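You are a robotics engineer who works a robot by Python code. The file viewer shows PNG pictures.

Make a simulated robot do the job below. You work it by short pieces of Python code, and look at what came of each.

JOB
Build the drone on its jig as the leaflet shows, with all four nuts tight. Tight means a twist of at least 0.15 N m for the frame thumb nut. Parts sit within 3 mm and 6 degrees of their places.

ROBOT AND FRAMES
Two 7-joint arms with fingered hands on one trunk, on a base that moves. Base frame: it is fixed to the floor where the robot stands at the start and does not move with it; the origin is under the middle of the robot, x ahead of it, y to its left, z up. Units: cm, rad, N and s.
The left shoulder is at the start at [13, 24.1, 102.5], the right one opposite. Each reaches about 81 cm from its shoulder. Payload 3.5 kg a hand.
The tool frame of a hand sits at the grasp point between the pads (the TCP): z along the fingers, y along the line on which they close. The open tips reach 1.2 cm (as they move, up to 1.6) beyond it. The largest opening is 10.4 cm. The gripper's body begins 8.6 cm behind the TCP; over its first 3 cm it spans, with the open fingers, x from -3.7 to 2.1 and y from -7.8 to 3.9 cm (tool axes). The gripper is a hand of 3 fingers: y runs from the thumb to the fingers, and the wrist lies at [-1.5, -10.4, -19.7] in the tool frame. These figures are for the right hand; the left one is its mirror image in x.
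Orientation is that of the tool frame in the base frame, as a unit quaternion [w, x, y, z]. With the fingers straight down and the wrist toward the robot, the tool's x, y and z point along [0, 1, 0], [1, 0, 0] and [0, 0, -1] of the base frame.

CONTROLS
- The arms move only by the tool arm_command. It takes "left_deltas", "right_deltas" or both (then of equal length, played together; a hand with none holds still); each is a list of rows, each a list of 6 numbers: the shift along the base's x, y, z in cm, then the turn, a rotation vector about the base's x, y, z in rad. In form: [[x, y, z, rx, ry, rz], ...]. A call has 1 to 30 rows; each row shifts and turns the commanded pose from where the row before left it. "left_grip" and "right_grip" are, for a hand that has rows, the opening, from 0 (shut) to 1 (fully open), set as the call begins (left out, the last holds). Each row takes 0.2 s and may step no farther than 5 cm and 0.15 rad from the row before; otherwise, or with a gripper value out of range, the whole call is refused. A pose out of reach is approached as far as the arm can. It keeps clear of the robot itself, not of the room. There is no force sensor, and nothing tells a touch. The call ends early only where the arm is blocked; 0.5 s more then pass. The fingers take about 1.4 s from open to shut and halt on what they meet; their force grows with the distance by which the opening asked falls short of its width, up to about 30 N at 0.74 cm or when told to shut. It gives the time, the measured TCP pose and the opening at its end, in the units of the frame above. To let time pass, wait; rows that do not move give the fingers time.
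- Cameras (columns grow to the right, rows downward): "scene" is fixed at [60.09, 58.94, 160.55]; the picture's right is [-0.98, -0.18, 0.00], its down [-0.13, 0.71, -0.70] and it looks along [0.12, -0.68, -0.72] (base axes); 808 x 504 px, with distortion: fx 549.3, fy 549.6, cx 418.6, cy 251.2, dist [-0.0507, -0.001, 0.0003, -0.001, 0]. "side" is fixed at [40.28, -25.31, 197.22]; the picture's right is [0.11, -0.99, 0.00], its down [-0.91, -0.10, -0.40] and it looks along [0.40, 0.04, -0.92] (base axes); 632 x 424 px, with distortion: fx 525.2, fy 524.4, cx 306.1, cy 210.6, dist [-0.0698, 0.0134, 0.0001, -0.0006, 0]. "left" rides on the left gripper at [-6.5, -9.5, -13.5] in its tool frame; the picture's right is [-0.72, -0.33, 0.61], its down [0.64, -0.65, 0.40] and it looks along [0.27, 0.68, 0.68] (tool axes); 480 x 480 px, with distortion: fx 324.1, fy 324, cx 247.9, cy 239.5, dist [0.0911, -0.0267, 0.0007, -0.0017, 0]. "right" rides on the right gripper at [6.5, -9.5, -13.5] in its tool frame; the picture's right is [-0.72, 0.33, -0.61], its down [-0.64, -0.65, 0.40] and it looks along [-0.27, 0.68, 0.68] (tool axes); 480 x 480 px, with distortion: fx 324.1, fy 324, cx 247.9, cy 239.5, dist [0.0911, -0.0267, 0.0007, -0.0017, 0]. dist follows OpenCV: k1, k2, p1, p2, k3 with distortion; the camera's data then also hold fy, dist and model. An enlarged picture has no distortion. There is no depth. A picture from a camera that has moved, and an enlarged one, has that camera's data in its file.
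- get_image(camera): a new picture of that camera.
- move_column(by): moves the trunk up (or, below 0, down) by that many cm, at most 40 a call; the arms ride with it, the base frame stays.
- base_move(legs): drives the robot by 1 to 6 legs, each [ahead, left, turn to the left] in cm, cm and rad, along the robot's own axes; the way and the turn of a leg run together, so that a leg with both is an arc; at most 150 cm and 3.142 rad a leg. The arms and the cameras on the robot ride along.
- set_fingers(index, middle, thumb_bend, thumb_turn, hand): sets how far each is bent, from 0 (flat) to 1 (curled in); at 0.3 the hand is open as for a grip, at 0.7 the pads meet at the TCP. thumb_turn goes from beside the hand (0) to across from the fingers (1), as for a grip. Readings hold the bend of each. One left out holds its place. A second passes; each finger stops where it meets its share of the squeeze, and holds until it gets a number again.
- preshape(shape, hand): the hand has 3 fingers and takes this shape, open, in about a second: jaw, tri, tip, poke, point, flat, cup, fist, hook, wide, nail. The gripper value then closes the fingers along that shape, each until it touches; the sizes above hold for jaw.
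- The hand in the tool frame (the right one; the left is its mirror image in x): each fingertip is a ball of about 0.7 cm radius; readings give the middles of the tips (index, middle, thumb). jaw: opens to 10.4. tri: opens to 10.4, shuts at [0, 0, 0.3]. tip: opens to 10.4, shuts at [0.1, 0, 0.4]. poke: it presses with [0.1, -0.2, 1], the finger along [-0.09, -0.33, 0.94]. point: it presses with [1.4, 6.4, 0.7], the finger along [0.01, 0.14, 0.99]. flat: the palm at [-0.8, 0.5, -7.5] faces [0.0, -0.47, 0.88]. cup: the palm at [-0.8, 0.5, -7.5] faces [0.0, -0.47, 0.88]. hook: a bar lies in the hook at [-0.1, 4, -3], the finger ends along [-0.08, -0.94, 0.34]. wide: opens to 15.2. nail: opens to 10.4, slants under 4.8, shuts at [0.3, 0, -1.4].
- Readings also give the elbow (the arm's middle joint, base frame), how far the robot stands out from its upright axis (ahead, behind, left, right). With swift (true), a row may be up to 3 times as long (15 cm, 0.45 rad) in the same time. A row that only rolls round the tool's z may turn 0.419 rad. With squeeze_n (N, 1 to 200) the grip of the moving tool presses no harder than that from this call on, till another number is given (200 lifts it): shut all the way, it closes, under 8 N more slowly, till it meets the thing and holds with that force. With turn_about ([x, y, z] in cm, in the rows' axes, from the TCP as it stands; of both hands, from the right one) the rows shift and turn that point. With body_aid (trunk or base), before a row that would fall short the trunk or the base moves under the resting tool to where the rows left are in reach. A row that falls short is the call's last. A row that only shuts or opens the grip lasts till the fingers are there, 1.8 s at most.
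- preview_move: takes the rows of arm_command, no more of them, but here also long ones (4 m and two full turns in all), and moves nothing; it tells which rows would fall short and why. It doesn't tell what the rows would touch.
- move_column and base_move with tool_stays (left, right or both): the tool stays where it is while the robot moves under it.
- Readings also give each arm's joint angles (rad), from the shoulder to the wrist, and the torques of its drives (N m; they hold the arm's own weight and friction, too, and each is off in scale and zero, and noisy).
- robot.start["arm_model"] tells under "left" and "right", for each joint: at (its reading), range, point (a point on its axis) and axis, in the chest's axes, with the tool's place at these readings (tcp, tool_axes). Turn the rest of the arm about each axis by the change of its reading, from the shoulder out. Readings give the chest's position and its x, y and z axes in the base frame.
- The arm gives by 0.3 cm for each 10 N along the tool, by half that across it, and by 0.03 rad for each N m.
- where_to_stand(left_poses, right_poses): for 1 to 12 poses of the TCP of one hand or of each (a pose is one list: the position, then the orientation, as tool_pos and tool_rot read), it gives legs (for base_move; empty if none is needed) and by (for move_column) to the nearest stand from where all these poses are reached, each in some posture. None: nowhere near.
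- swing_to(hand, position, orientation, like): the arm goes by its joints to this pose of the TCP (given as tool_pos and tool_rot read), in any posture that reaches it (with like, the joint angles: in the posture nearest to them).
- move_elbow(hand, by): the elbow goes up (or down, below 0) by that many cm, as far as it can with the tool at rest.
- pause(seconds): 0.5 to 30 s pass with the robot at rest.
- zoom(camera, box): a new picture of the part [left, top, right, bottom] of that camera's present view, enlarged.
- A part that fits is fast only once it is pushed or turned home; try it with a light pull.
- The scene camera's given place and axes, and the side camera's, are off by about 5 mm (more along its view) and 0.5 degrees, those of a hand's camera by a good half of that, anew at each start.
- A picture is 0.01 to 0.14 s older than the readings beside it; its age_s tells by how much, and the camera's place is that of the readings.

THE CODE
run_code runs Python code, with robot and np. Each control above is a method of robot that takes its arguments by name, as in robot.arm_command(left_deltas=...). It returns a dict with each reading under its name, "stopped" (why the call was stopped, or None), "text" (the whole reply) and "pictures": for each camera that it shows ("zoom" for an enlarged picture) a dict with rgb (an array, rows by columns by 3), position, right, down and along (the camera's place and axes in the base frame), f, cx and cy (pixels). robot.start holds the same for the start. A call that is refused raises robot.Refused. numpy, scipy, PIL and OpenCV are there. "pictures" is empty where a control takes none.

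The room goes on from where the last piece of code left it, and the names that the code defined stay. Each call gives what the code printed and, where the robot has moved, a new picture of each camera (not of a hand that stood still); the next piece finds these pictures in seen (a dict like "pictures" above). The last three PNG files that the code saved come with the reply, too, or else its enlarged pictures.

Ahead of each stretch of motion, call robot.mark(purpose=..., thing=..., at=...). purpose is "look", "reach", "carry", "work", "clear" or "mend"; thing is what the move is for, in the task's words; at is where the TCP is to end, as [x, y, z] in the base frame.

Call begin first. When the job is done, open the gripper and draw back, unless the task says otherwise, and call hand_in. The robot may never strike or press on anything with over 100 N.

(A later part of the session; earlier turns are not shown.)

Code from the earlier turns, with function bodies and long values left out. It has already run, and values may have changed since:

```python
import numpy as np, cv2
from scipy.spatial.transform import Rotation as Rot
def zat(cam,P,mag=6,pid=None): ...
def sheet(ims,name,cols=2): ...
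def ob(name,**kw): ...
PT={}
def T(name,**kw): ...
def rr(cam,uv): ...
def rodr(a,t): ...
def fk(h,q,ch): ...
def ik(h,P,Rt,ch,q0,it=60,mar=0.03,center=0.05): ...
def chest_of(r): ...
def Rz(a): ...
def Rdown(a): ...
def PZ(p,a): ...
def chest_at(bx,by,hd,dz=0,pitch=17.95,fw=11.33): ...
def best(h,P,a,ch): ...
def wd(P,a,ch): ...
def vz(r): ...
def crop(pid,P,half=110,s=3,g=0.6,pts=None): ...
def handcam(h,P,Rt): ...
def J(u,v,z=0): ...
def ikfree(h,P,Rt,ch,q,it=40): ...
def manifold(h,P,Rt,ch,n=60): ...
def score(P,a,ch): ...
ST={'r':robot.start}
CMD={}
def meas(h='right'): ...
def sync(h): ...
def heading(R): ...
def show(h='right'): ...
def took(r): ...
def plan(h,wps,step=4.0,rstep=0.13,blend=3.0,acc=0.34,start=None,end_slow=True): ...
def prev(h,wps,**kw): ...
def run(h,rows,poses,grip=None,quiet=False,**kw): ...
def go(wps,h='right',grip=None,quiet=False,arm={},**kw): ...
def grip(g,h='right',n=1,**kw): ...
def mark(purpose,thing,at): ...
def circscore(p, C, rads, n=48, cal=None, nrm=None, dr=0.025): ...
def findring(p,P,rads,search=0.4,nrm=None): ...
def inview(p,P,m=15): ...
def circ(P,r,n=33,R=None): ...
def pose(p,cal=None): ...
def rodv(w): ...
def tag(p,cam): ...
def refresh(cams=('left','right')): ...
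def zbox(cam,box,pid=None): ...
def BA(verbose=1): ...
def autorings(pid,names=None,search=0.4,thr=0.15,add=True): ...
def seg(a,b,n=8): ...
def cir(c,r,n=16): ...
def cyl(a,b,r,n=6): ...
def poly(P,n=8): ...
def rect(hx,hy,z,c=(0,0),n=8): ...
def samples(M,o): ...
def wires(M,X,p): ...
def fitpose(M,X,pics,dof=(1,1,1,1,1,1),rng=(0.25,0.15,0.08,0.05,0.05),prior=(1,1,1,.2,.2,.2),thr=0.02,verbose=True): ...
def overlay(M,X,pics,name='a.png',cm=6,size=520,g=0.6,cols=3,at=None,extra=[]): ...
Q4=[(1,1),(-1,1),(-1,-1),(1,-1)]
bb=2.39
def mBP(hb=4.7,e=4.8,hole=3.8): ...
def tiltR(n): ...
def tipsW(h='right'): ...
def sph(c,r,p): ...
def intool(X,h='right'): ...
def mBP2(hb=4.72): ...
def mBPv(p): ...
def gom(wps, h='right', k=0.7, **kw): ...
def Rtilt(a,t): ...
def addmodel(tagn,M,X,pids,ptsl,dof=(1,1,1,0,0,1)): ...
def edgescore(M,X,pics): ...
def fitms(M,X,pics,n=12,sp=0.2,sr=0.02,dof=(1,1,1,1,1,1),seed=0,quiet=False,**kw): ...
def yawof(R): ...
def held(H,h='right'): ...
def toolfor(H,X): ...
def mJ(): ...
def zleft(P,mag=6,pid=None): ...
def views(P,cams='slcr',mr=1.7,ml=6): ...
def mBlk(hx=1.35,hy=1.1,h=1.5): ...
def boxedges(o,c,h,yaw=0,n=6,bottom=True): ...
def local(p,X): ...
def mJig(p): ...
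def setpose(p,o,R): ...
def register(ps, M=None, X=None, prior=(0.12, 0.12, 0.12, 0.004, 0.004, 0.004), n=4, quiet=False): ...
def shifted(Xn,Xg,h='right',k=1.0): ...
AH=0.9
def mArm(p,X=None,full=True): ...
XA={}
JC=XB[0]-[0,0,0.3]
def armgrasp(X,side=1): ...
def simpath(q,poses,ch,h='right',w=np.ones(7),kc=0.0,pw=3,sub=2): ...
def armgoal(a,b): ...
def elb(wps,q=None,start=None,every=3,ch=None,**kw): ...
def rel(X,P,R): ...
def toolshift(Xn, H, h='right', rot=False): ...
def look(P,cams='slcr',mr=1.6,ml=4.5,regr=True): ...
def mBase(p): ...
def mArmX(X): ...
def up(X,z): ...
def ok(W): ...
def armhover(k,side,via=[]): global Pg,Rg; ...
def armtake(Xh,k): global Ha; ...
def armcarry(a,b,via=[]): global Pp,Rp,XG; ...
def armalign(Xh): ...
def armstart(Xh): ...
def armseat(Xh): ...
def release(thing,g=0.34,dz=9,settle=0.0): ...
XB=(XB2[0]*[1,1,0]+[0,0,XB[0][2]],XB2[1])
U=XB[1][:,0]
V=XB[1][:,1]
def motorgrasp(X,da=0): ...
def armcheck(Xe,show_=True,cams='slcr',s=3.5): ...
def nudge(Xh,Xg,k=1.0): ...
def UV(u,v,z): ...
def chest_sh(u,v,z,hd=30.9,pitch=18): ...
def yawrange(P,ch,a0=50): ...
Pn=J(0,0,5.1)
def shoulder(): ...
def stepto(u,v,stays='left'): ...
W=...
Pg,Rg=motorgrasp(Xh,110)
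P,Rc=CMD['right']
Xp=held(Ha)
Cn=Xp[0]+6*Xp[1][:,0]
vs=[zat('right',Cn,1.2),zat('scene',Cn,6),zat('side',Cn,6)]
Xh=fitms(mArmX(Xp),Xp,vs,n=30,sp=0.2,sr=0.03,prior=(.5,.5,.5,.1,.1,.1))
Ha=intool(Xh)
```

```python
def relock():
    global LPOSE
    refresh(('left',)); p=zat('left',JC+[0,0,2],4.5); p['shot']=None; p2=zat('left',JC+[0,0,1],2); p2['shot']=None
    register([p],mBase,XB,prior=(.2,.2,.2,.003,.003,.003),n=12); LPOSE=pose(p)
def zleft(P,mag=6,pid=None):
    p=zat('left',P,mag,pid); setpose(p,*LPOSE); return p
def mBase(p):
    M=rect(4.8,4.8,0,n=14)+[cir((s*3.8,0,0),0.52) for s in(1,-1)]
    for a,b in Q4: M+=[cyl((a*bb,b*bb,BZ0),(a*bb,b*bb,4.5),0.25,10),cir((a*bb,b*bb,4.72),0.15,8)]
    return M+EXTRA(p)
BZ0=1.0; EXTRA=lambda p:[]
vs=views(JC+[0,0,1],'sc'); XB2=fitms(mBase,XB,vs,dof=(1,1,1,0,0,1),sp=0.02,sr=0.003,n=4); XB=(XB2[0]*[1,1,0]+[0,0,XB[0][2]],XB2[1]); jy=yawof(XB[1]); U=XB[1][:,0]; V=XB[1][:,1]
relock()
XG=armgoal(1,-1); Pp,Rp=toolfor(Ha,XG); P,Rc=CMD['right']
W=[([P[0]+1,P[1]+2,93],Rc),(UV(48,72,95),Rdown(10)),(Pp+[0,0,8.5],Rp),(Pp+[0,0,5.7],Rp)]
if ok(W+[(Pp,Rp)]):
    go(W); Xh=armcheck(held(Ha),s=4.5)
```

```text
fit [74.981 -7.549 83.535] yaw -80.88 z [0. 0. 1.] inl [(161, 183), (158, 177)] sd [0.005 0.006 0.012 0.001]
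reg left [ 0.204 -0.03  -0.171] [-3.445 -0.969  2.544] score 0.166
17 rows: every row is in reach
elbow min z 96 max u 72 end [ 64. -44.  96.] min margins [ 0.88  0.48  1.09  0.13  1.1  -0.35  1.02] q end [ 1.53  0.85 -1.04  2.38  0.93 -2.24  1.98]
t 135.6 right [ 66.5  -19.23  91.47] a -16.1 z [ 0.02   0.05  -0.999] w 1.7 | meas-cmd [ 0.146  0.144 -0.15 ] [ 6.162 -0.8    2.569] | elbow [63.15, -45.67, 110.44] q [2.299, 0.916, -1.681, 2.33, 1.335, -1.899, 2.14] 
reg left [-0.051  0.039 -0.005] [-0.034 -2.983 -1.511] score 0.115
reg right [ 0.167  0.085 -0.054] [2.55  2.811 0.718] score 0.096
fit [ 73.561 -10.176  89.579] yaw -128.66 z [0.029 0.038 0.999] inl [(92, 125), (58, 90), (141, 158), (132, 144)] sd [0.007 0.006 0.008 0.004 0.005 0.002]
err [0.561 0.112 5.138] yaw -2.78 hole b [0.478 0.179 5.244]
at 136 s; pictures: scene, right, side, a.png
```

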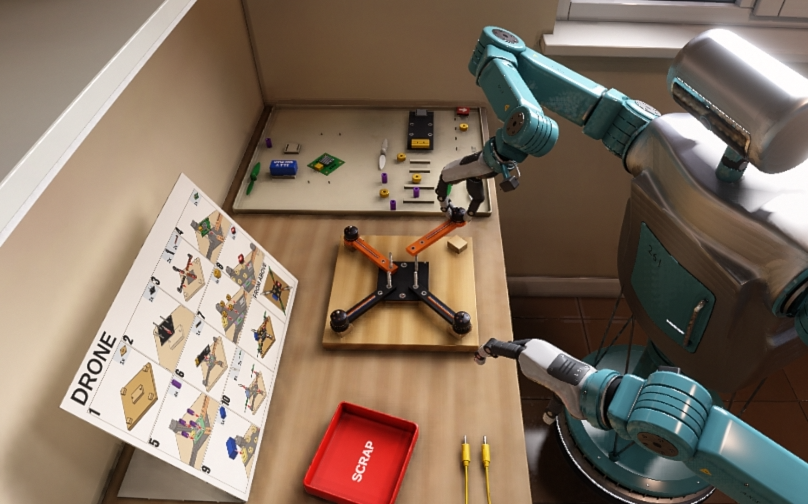

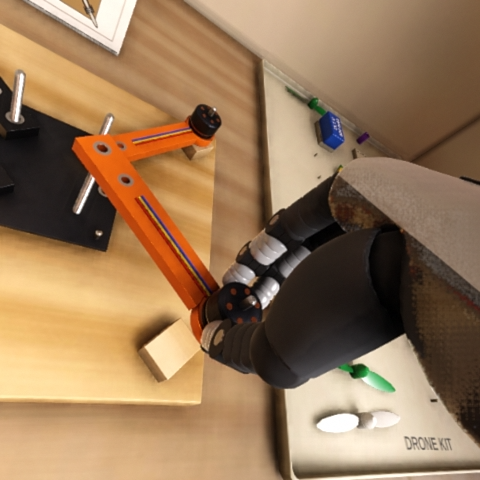

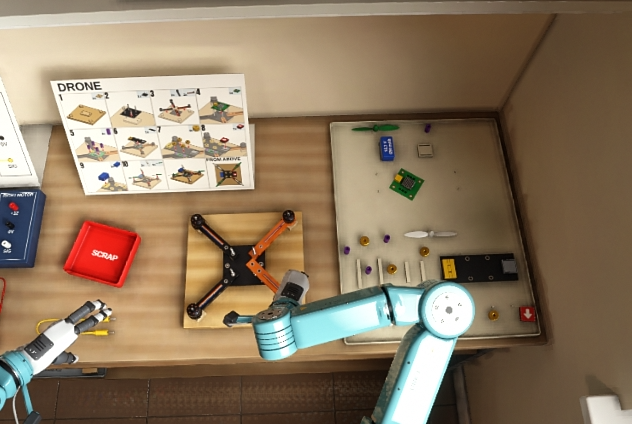

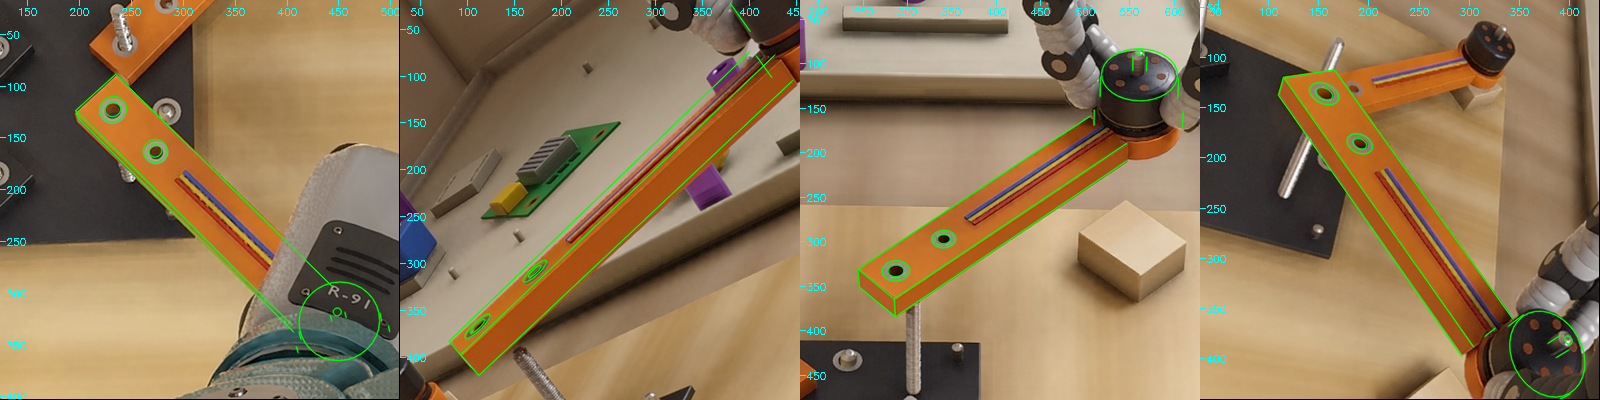

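```python
go([shifted(Xh,up(XG,5.05))],step=1.5); Xh=armcheck(up(XG,5.0),False,cams='scr',s=4.5)
e=np.linalg.norm((Xh[0]-XG[0])[:2])
if e>0.2:
    go([nudge(Xh,up(XG,5.0))],step=1); Xh=armcheck(up((XG[0],Xh[1]),4.95),False,cams='scr',s=4.5); e=np.linalg.norm((Xh[0]-XG[0])[:2])
if e<=0.2:
    go([nudge(Xh,up(XG,4.9),0.9),nudge(Xh,up(XG,4.0),0.9)],step=0.7,blend=0.1); Xh=armcheck(up((XG[0],Xh[1]),4.1),cams='scr',s=4.5)
```

```text
t 136.9 right [ 66.3  -19.66  90.75] a -13.7 z [ 0.042  0.086 -0.995] w 1.71 | meas-cmd [ 0.101  0.234 -0.22 ] [ 2.187  2.814 -3.556] | elbow [62.21, -47.4, 110.62] q [2.374, 0.972, -1.759, 2.403, 1.306, -1.822, 2.142] 
reg right [ 0.164  0.002 -0.088] [-2.375  0.583  1.61 ] score 0.083
fit [ 72.813 -10.451  89.484] yaw -124.98 z [-0.018 -0.005  1.   ] inl [(80, 112), (152, 165), (137, 142)] sd [0.008 0.006 0.011 0.004 0.005 0.002]
err [-0.187 -0.163  5.043] yaw 0.9 hole b [-0.159 -0.183  5.011]
t 137.5 right [ 66.53 -19.81  90.83] a -13.7 z [ 0.042  0.086 -0.995] w 1.71 | meas-cmd [ 0.144 -0.079 -0.097] [ 2.187  2.814 -3.556] | elbow [62.21, -47.4, 110.62] q [2.368, 0.972, -1.763, 2.395, 1.297, -1.815, 2.133] 
reg right [ 0.188  0.007 -0.078] [ 6.355 10.829  6.369] score 0.093
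fit [ 73.145 -10.336  89.466] yaw -125.34 z [ 0.02  -0.026  0.999] inl [(102, 131), (142, 162), (49, 75)] sd [0.008 0.007 0.012 0.005 0.006 0.002]
err [ 0.144 -0.048  5.025] yaw 0.54 hole b [ 0.161 -0.06   5.003]
t 138.6 right [ 66.27 -19.59  89.77] a -13.7 z [ 0.042  0.086 -0.995] w 1.7 | meas-cmd [ 0.014  0.098 -0.132] [ 2.187  2.814 -3.556] | elbow [62.75, -47.32, 110.2] q [2.344, 0.969, -1.775, 2.41, 1.271, -1.81, 2.159] 
reg right [0.183 0.035 0.081] [-3.36  -7.107  6.549] score 0.091
fit [ 72.982 -10.262  89.172] yaw -125.50 z [-0.02  -0.079  0.997] inl [(98, 129), (154, 165), (141, 155)] sd [0.007 0.006 0.01  0.004 0.005 0.001]
err [-0.019  0.026  4.731] yaw 0.38 hole b [-0.003  0.022  4.564]
at 139 s; pictures: scene, right, side, a.png
```

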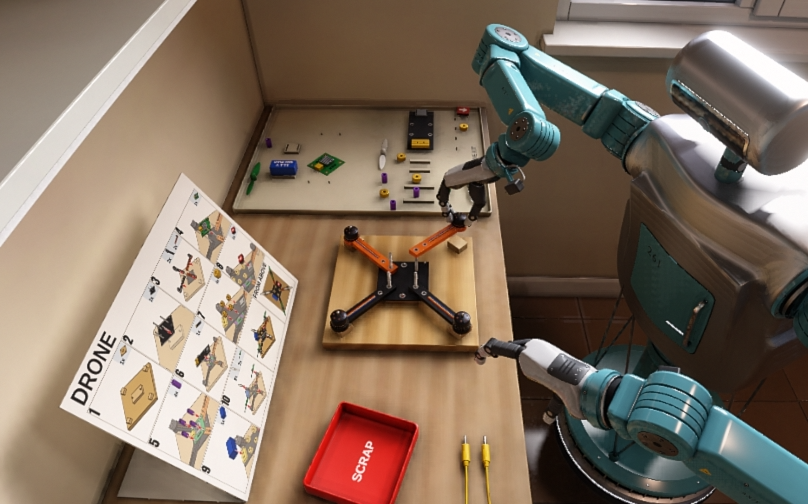

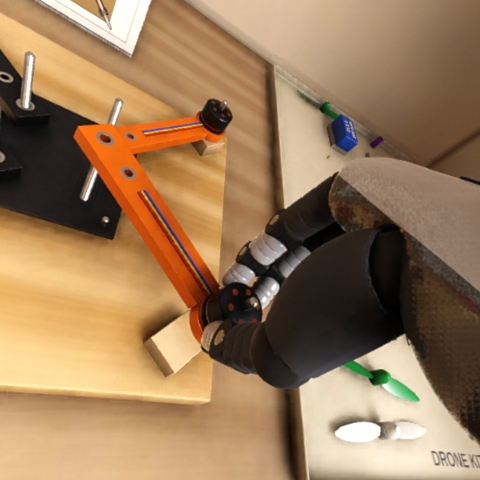

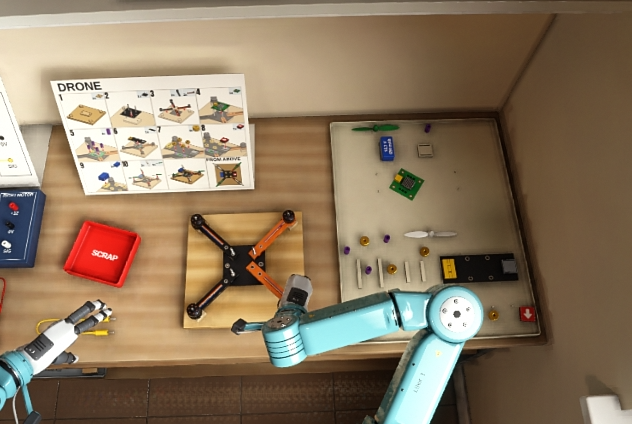

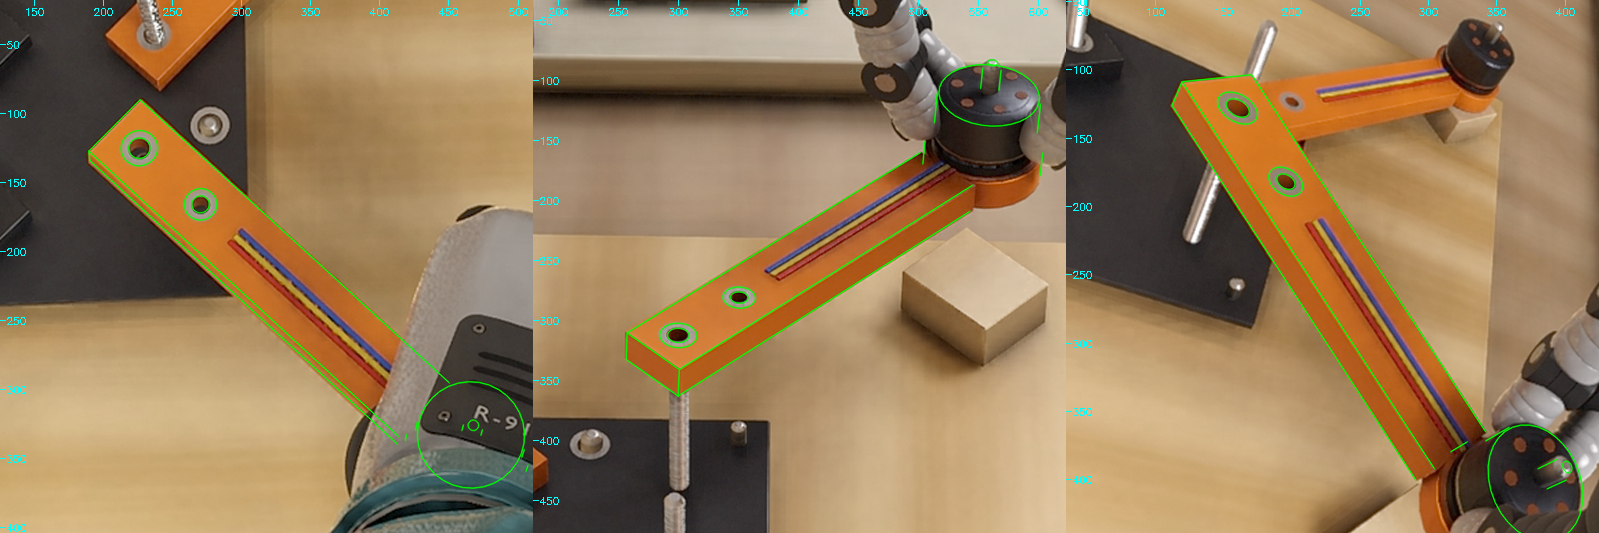

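```python
P,Rc=CMD['right']; go([(P+[0,-0.04,0.55],Rc),(P+[0,-0.18,0.5],Rc)],step=0.3,blend=0.05)
Xh=armcheck(up((XG[0],XG[1]),4.55),cams='scr',s=4.5); print('bottom err',Xh[0]-AH*Xh[1][:,2]-XG[0])
```

```text
t 140.0 right [ 66.22 -19.64  90.37] a -13.8 z [ 0.044  0.086 -0.995] w 1.7 | meas-cmd [-0.036  0.228 -0.032] [ 1.815  0.094 -4.915] | elbow [62.44, -47.56, 110.28] q [2.354, 0.974, -1.763, 2.409, 1.286, -1.819, 2.149] 
reg right [ 0.126  0.047 -0.116] [-0.587  7.902  3.805] score 0.080
fit [ 72.823 -10.352  89.086] yaw -124.72 z [ 0.022 -0.038  0.999] inl [(122, 131), (144, 162), (54, 74)] sd [0.008 0.007 0.012 0.005 0.006 0.002]
err [-0.178 -0.064  4.645] yaw 1.16 hole b [-0.141 -0.089  4.603]
bottom err [-0.197 -0.03   3.746]
at 140 s; pictures: scene, right, side, a.png
```

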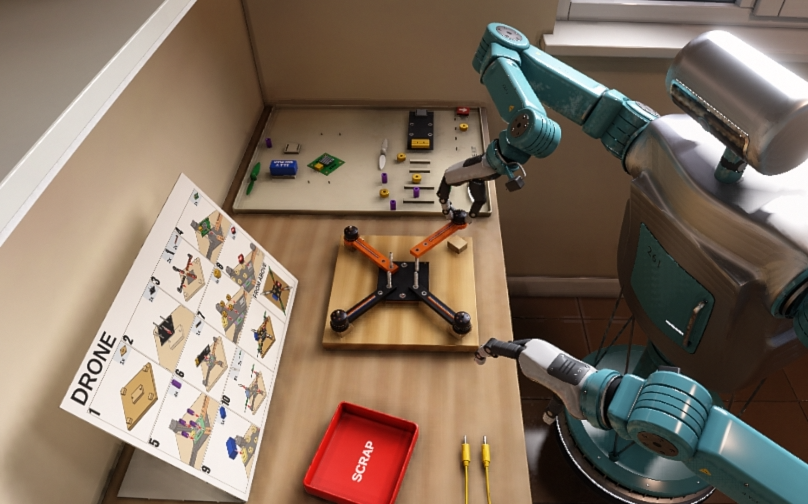

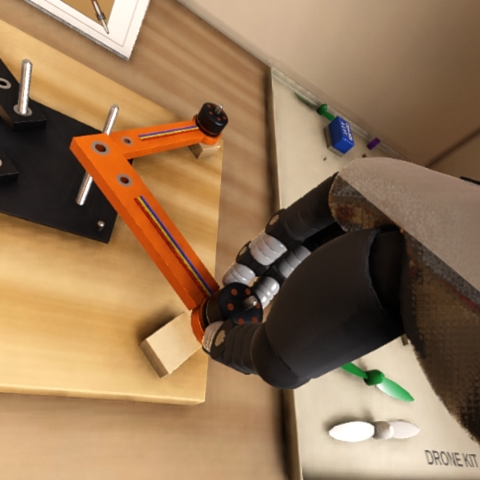

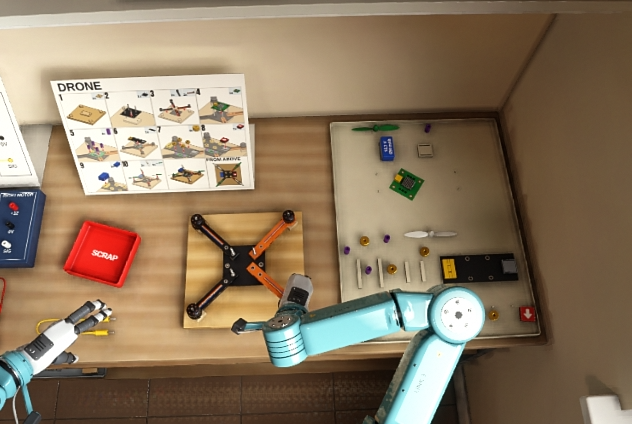

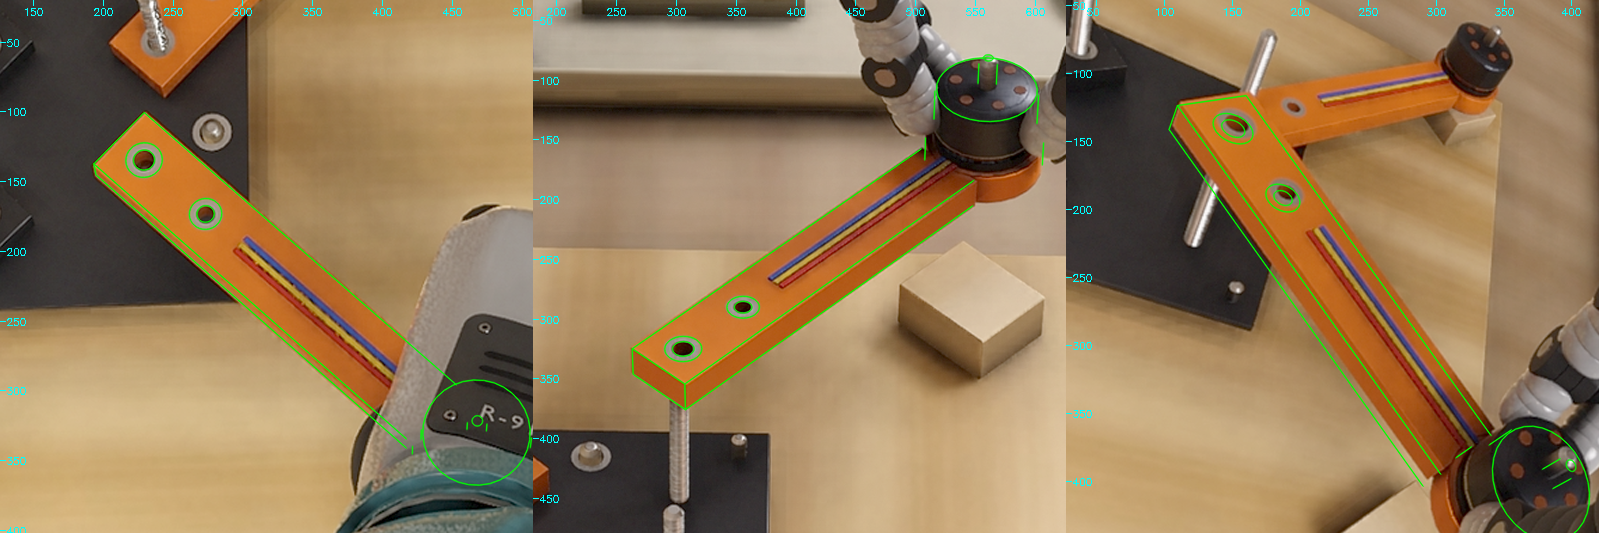

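```python
P,Rc=CMD['right']; go([(P+[0.22,0.03,0.0],Rc),(P+[0.22,0.03,-0.25],Rc)],step=0.3,blend=0.05)
Xh=armcheck(up((XG[0],Xh[1]),4.45),cams='sc',s=4.5); print('bottom err',Xh[0]-AH*Xh[1][:,2]-XG[0])
```

```text
t 141.1 right [ 66.53 -19.94  90.05] a -13.7 z [ 0.043  0.085 -0.995] w 1.64 | meas-cmd [ 0.054 -0.102 -0.102] [ 0.618  1.576 -3.642] | elbow [62.23, -47.48, 110.06] q [2.346, 0.979, -1.768, 2.403, 1.272, -1.812, 2.14] 
fit [ 72.857 -10.289  88.765] yaw -123.20 z [-0.006 -0.02   1.   ] inl [(109, 127), (155, 166)] sd [0.008 0.008 0.014 0.005 0.006 0.002]
err [-0.143 -0.001  4.324] yaw 2.68 hole b [-0.058 -0.059  4.281]
bottom err [-0.138  0.016  3.424]
at 141 s; pictures: scene, side, a.png
```

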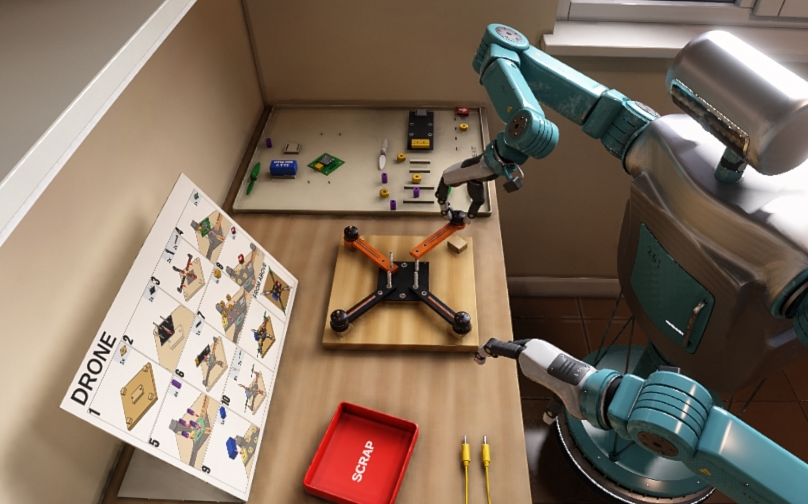

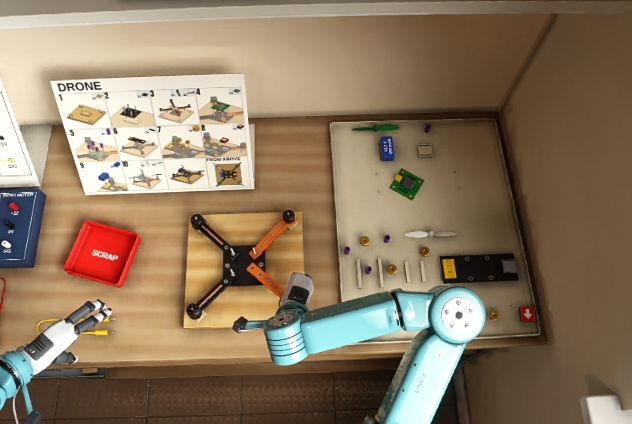

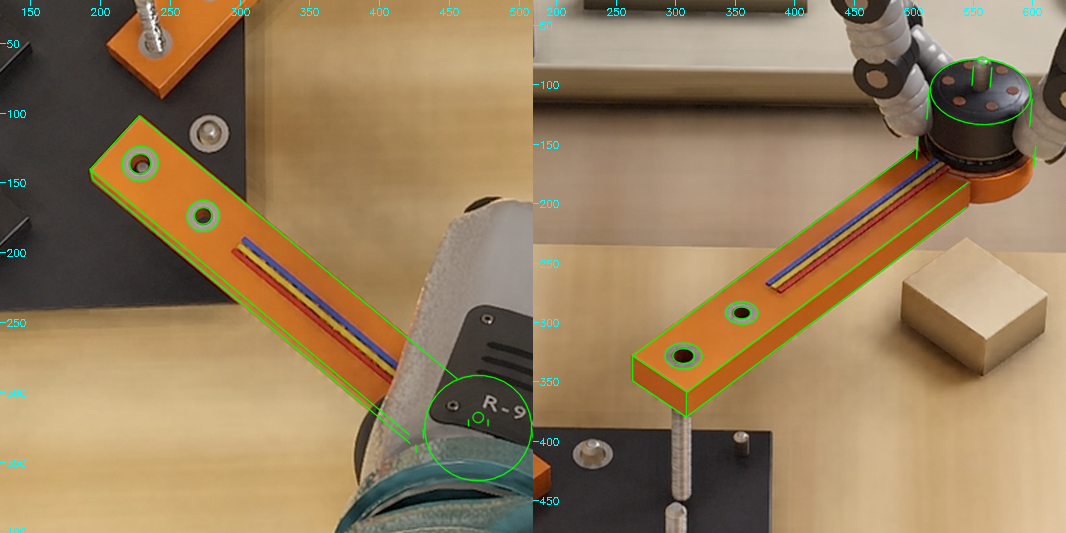

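```python
def rebase(M=None):
    global XB,jy,U,V
    vs=views(JC+[0,0,1],'sc'); Y=fitms(M or mBase,XB,vs,dof=(1,1,0,0,0,1),sp=0.05,sr=0.004,n=6); XB=Y; jy=yawof(XB[1]); U=XB[1][:,0]; V=XB[1][:,1]
rebase(); XG=armgoal(1,-1); print(Xh[0]-XG[0],yawof(Xh[1])-yawof(XG[1]))
P,Rc=CMD['right']; d=(XG[0]+11.6*XG[1][:,0])-(Xh[0]+11.6*Xh[1][:,0]); d[2]=0; print(d)
go([(P+0.8*d+[0,0,-0.8],Rc),(P+0.8*d+[0,0,-3.0],Rc)],step=0.7)
Xh=armcheck(up(XG,1.4),cams='sc',s=4.5)
```

```text
fit [74.942 -7.55  83.541] yaw -81.43 z [0. 0. 1.] inl [(136, 165), (158, 165)] sd [0.005 0.006 0.001]
[-0.077 -0.02   4.324] 3.227778740345755
[-0.461  0.392  0.   ]
t 142.9 right [ 66.1  -19.69  87.08] a -13.5 z [ 0.043  0.085 -0.996] w 1.64 | meas-cmd [-0.008 -0.165 -0.072] [0.482 1.411 0.733] | elbow [62.98, -46.83, 108.43] q [2.272, 0.969, -1.808, 2.438, 1.183, -1.792, 2.199] 
fit [ 72.788 -10.276  85.957] yaw -125.24 z [-0.029 -0.027  0.999] inl [(109, 125), (147, 162)] sd [0.008 0.009 0.015 0.005 0.006 0.002]
err [-0.147 -0.007  1.517] yaw 1.19 hole b [-0.109 -0.032  1.432]
at 143 s; pictures: scene, right, side, a.png
```

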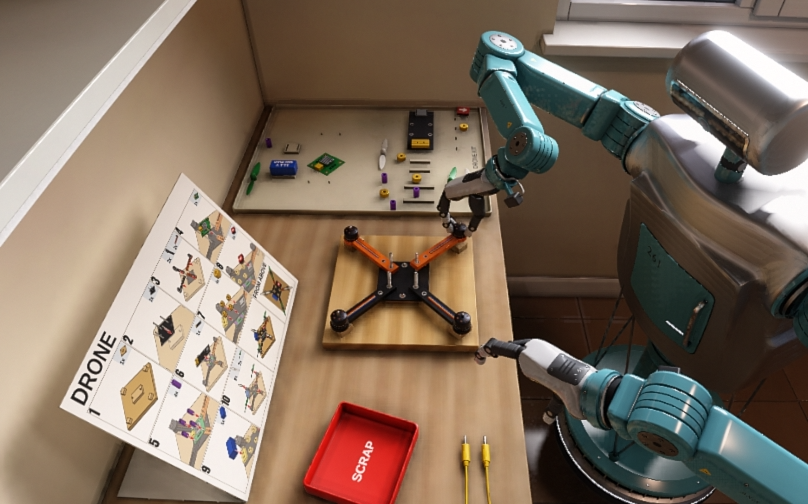

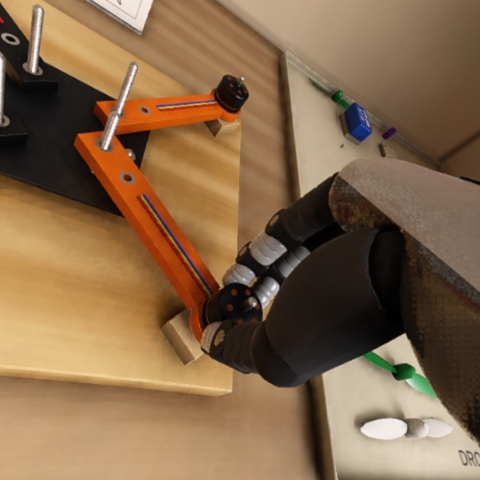

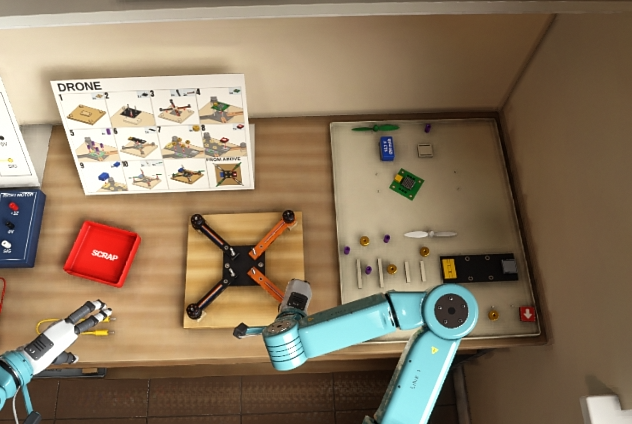

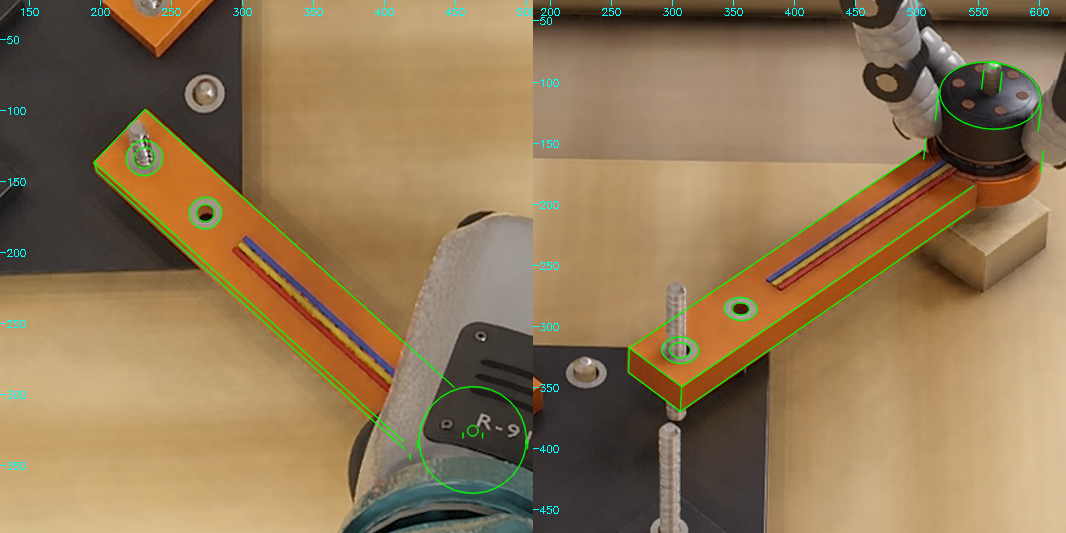

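```python
P,Rc=CMD['right']; go([(P+[0.0,0.2,-0.3],Rc),(P+[0.0,0.2,-1.15],Rc)],step=0.5)
Xh=armcheck(up(XG,0.2),cams='sc',s=4.5)
if abs(Xh[0][2]-XG[0][2])<0.55:
    release('orange arm',g=0.46,dz=6); rebase(); XG=armgoal(1,-1); Xh=armcheck(up(XG,0.0),cams='slc')
```

```text
t 144.0 right [ 66.15 -19.47  86.16] a -13.6 z [ 0.043  0.085 -0.995] w 1.64 | meas-cmd [ 0.042 -0.145  0.158] [ 0.57   1.45  -0.836] | elbow [63.29, -46.98, 108.69] q [2.246, 0.958, -1.82, 2.438, 1.154, -1.787, 2.217] 
fit [ 73.216 -10.081  84.62 ] yaw -126.88 z [-0.021 -0.107  0.994] inl [(113, 131), (69, 82)] sd [0.011 0.009 0.022 0.006 0.007 0.002]
err [0.282 0.188 0.179] yaw -0.44 hole b [ 0.275  0.207 -0.038]
t 145.4 right [ 66.04 -19.37  86.03] a -13.3 z [ 0.043  0.085 -0.996] w 4.59 | meas-cmd [-0.068 -0.045  0.028] [0.434 1.285 3.539] | elbow [63.09, -46.66, 108.33] q [2.243, 0.958, -1.822, 2.436, 1.15, -1.784, 2.217] 
  tips [[0.6, 3.14, 0.47], [-1.11, 3.09, 0.41], [-0.01, -3.23, 0.26]] [0.52, 0.52, 0.52, 1.0]
t 146.7 right [ 66.17 -19.4   91.99] a -13.3 z [ 0.043  0.087 -0.995] w 4.58 | meas-cmd [ 0.062 -0.075 -0.012] [3.24  0.954 3.587] | elbow [62.23, -47.17, 111.14] q [2.423, 0.96, -1.737, 2.384, 1.358, -1.834, 2.119] 
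fit [74.99  -7.512 83.541] yaw -81.50 z [0. 0. 1.] inl [(157, 175), (159, 173)] sd [0.005 0.005 0.001]
reg left [-0.162  0.131  0.074] [ 3.201 -3.667 -1.675] score 0.123
fit [ 73.041 -10.266  84.42 ] yaw -126.99 z [-0.019  0.007  1.   ] inl [(117, 134), (122, 130), (157, 161)] sd [0.007 0.007 0.009 0.004 0.005 0.002]
err [ 0.062 -0.037 -0.02 ] yaw -0.49 hole b [ 0.047 -0.026 -0.034]
at 147 s; pictures: scene, right, side, a.png
```

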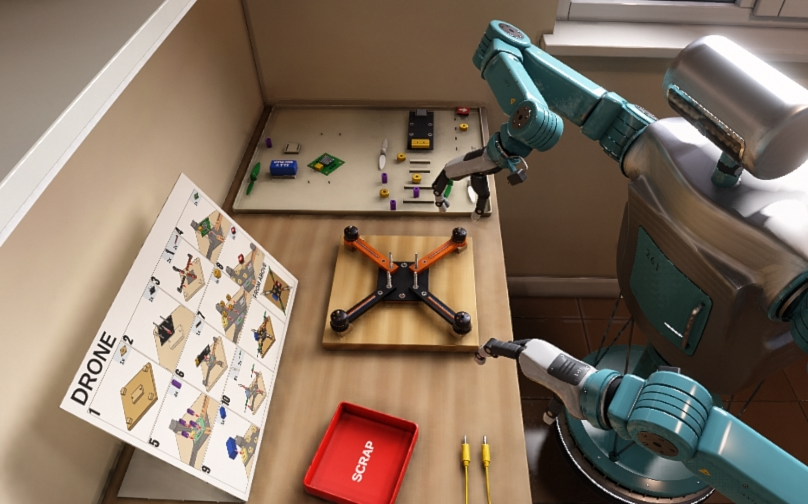

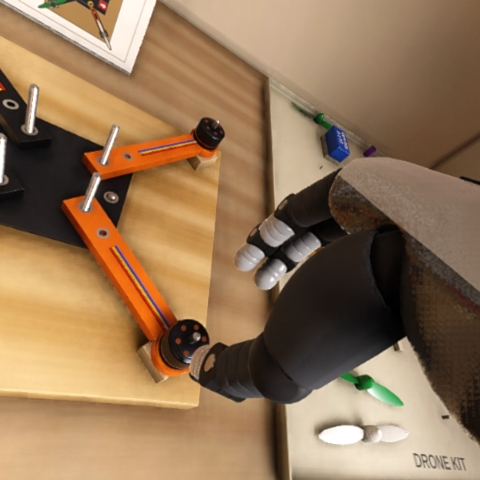

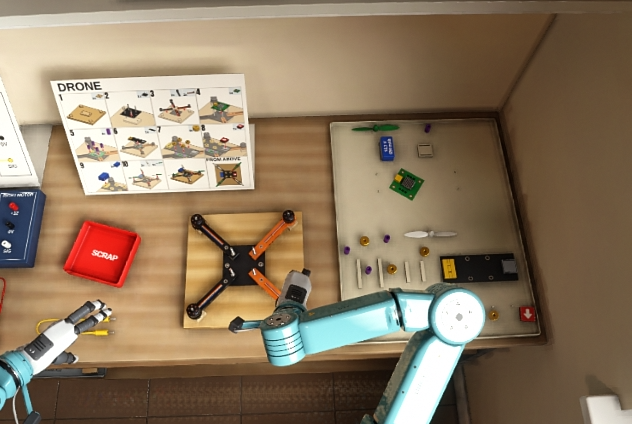

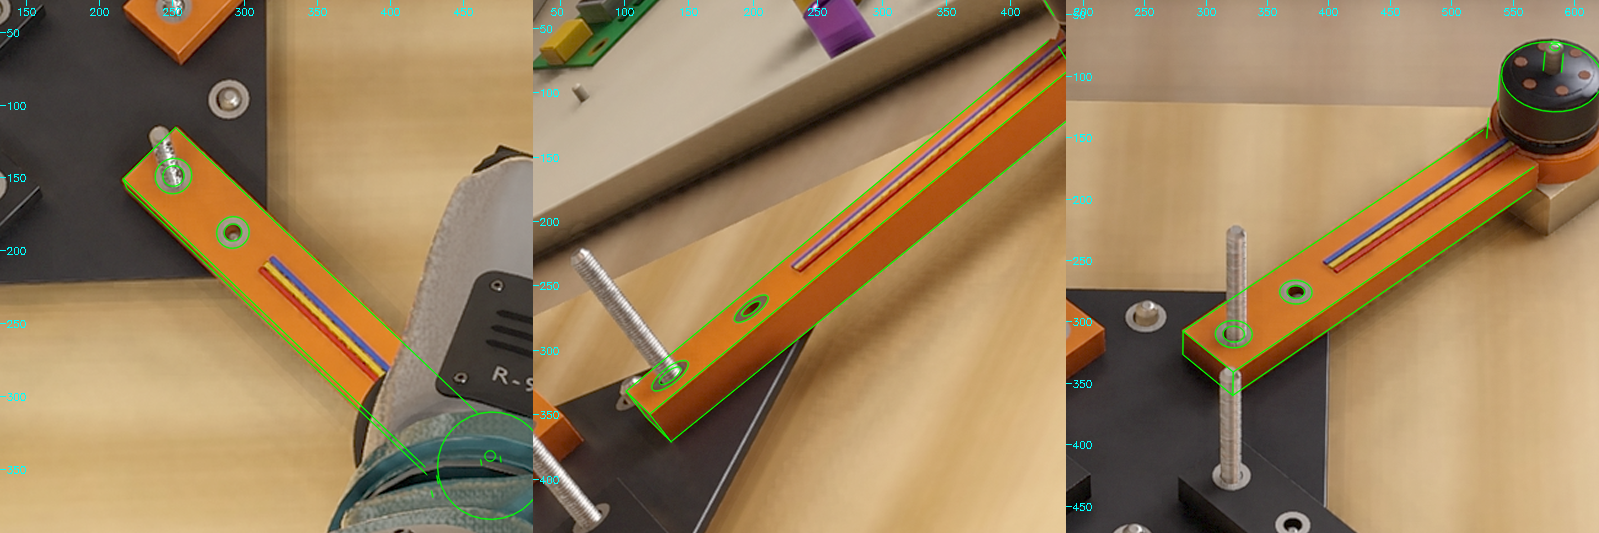

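```python
HS=1.0
def mEscX(X,hs=None):
    def f(p):
        o=local(p,X); M=rect(3.15,3.15,0,n=12)
        for a,b in Q4: M+=[cir((a*bb,b*bb,0),0.28,10),cir((a*bb,b*bb,0),0.475,16)]
        M+=boxedges(o,(0,0,HS/2),(1.3,1.3,HS/2),0,6)+boxedges(o,(2.4,0,0.45),(0.7,0.7,0.45),0,4)
        return M
    return f
c=np.mean([PT['esc'+k] for k in 'ABCD'],axis=0); d=(PT['escA']+PT['escD'])/2-c
X=(c,Rz(np.degrees(np.arctan2(d[1],d[0])))); ps=['S_esc','C_esc','r7','r12']
XE=fitms(mEscX(X),X,ps,dof=(1,1,1,0,0,1),sp=0.03,n=4)
overlay(mEscX(XE),XE,ps,cm=4.5,size=750,cols=2)
```

```text
fit [101.315 -43.945  80.537] yaw 64.09 z [0. 0. 1.] inl [(143, 159), (150, 189), (129, 158), (83, 88)] sd [0.008 0.006 0.008 0.002]
at 147 s; pictures: a.png
```

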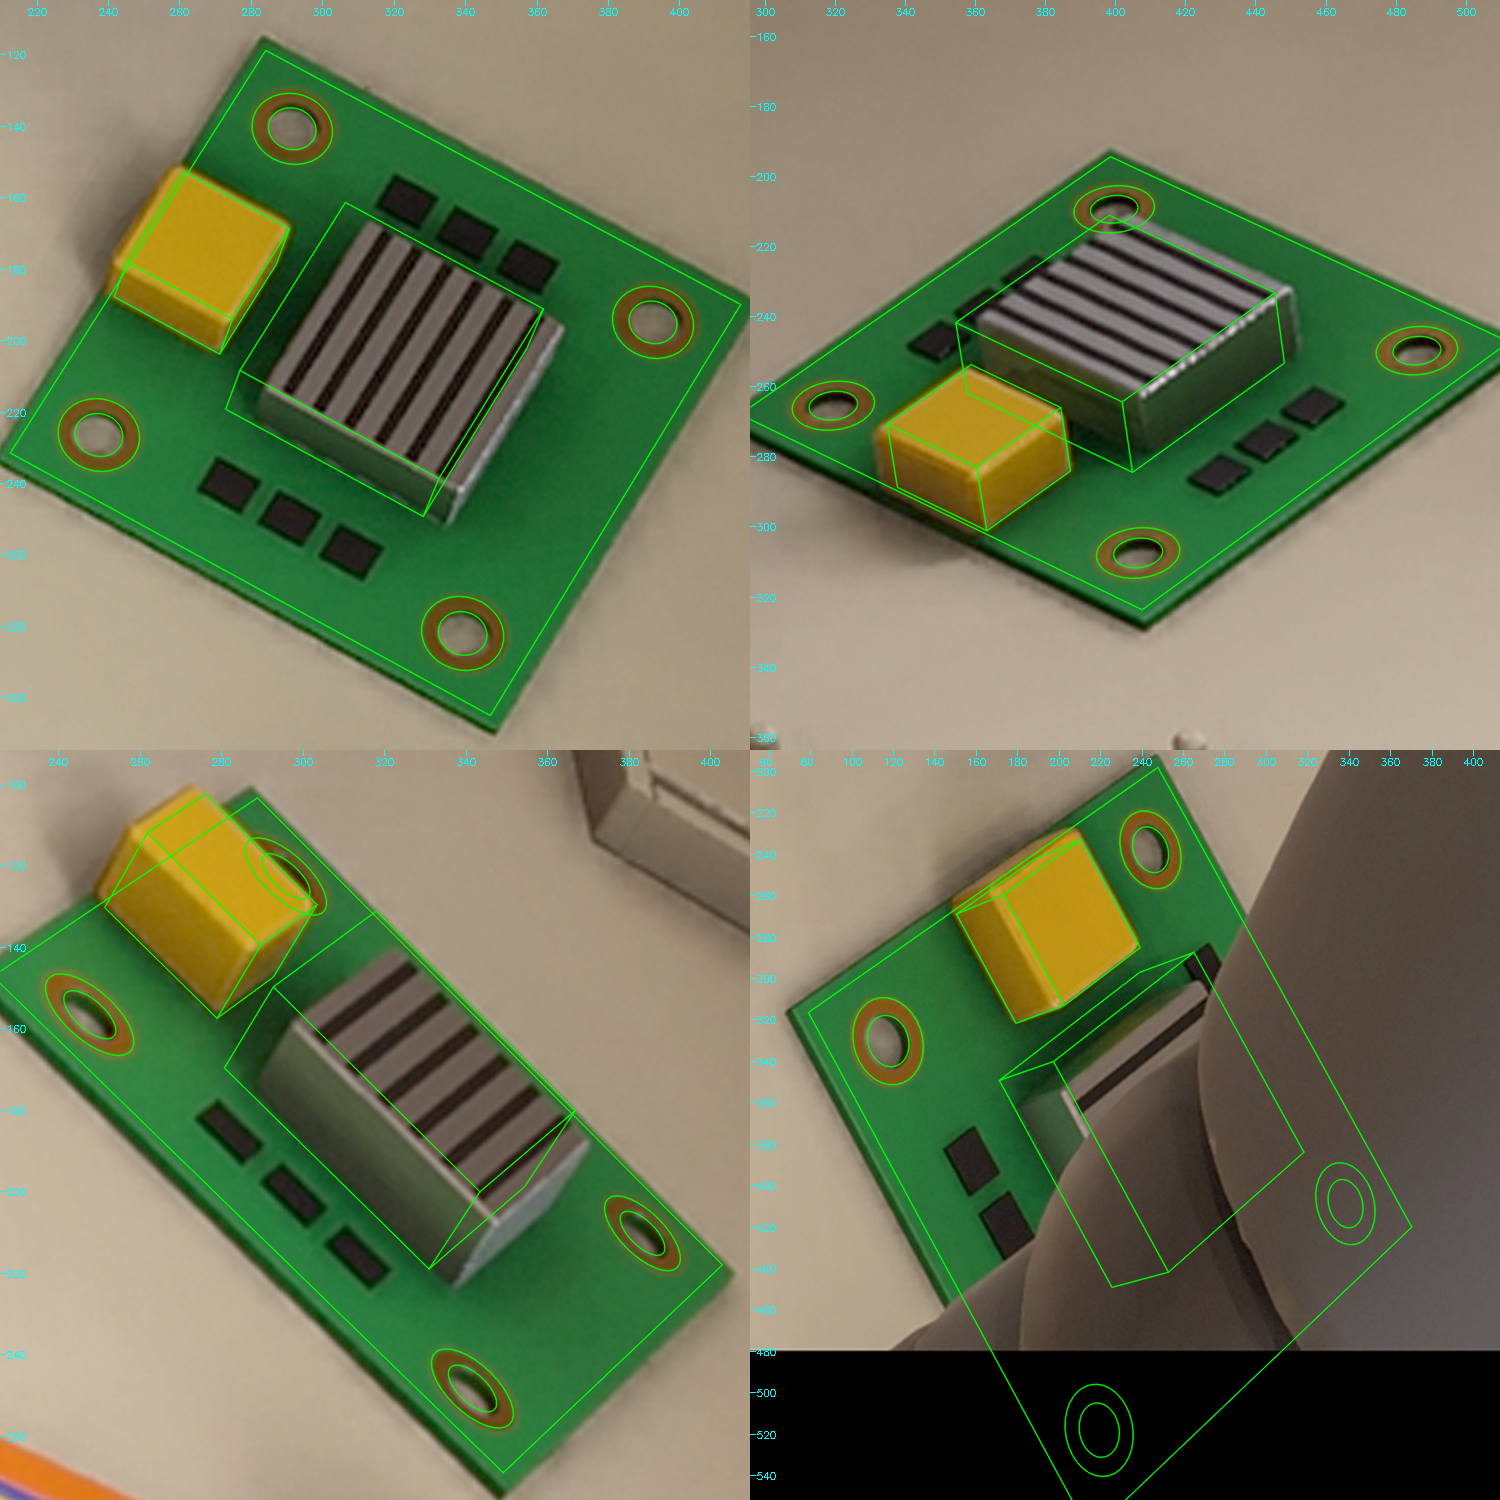

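```python
def mEscX(X):
    def f(p):
        o=local(p,X); M=rect(3.27,3.27,0,n=12)
        for a,b in Q4: M+=[cir((a*bb,b*bb,0),0.28,10),cir((a*bb,b*bb,0),0.475,16)]
        M+=boxedges(o,(-0.35,0,0.5),(1.3,1.3,0.5),0,5)+boxedges(o,(2.47,0,0.45),(0.77,0.74,0.45),0,3)
        return M
    return f
XE=fitms(mEscX(XE),XE,ps,dof=(1,1,1,0,0,1),sp=0.03,n=4)
Rg=Rdown(yawof(XE[1])-90); Pg=XE[0]+0.03*XE[1][:,0]+[0,0,1.15]
s=shoulder(); db=(44-s[0])*U+(45.4-s[1])*V; P,Rc=CMD['right']
W=[(Pg-db+[0,0,11],Rg)]
if ok(W):
    mark('reach','green board',Pg); go(W,grip=0.42); stepto(44,45.4); relock()
    W=[(Pg+[0,0,7],Rg),(Pg+[0,0,2.5],Rg)]
    if ok(W+[(Pg,Rg)]):
        go(W); refresh(); p1=zat('right',XE[0],2)
        Xh=fitms(mEscX(XE),XE,[p1],dof=(1,1,1,0,0,1),sp=0.1,prior=(.15,.15,.15,.02,.02,.02)); print(Xh[0]-XE[0],intool(Xh)[0])
        overlay(mEscX(Xh),Xh,[p1],cm=5,size=500)
```

```text
fit [101.321 -43.945  80.52 ] yaw 64.10 z [0. 0. 1.] inl [(192, 207), (177, 195), (174, 192), (100, 110)] sd [0.007 0.005 0.008 0.002]
10 rows: every row is in reach
elbow min z 103 max u 66 end [ 56. -58. 103.] min margins [0.57 1.12 0.86 0.13 1.52 0.14 0.92] q end [ 2.04  1.44 -1.37  1.76  1.03 -1.69  1.17]
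t 149.0 right [ 85.71 -43.36  92.57] a -26.0 z [-0.006  0.006 -1.   ] w 4.4 | meas-cmd [ 0.143 -0.137 -0.1  ] [ 5.719  5.94  -1.548] | elbow [55.63, -58.35, 104.91] q [2.407, 1.436, -1.817, 1.742, 1.073, -1.618, 1.21] 
stand [27.58, -22.8, 0.534] [44.089 45.364] [53.84, 18.32, 95.17] None
t 153.0 right [101.55 -43.97  92.61] a -26.2 z [-0.003  0.005 -1.   ] w 4.4 | meas-cmd [0. 0. 0.] [0. 0. 0.] | elbow [71.84, -59.05, 104.86] q [2.409, 1.438, -1.817, 1.747, 1.072, -1.621, 1.213] 
reg left [ 0.002 -0.069 -0.006] [-2.51  -5.739 -0.179] score 0.155
5 rows: every row is in reach
elbow min z 102 max u 70 end [ 71. -60. 102.] min margins [0.63 1.07 0.79 0.69 1.81 0.4  1.62] q end [ 1.98  1.5  -1.7   1.82  0.94 -1.39  1.38]
t 154.4 right [101.31 -43.91  84.21] a -25.6 z [-0.002 -0.008 -1.   ] w 4.4 | meas-cmd [-0.024  0.008  0.04 ] [-8.27   1.902  5.661] | elbow [71.11, -60.13, 103.13] q [2.231, 1.489, -1.881, 1.82, 0.976, -1.438, 1.344] 
fit [101.079 -43.843  80.574] yaw 63.94 z [0. 0. 1.] inl [(152, 181)] sd [0.011 0.016 0.029 0.002]
[-0.243  0.102  0.054] [-0.01  -0.244  3.636]
at 154 s; pictures: scene, right, side, a.png
```

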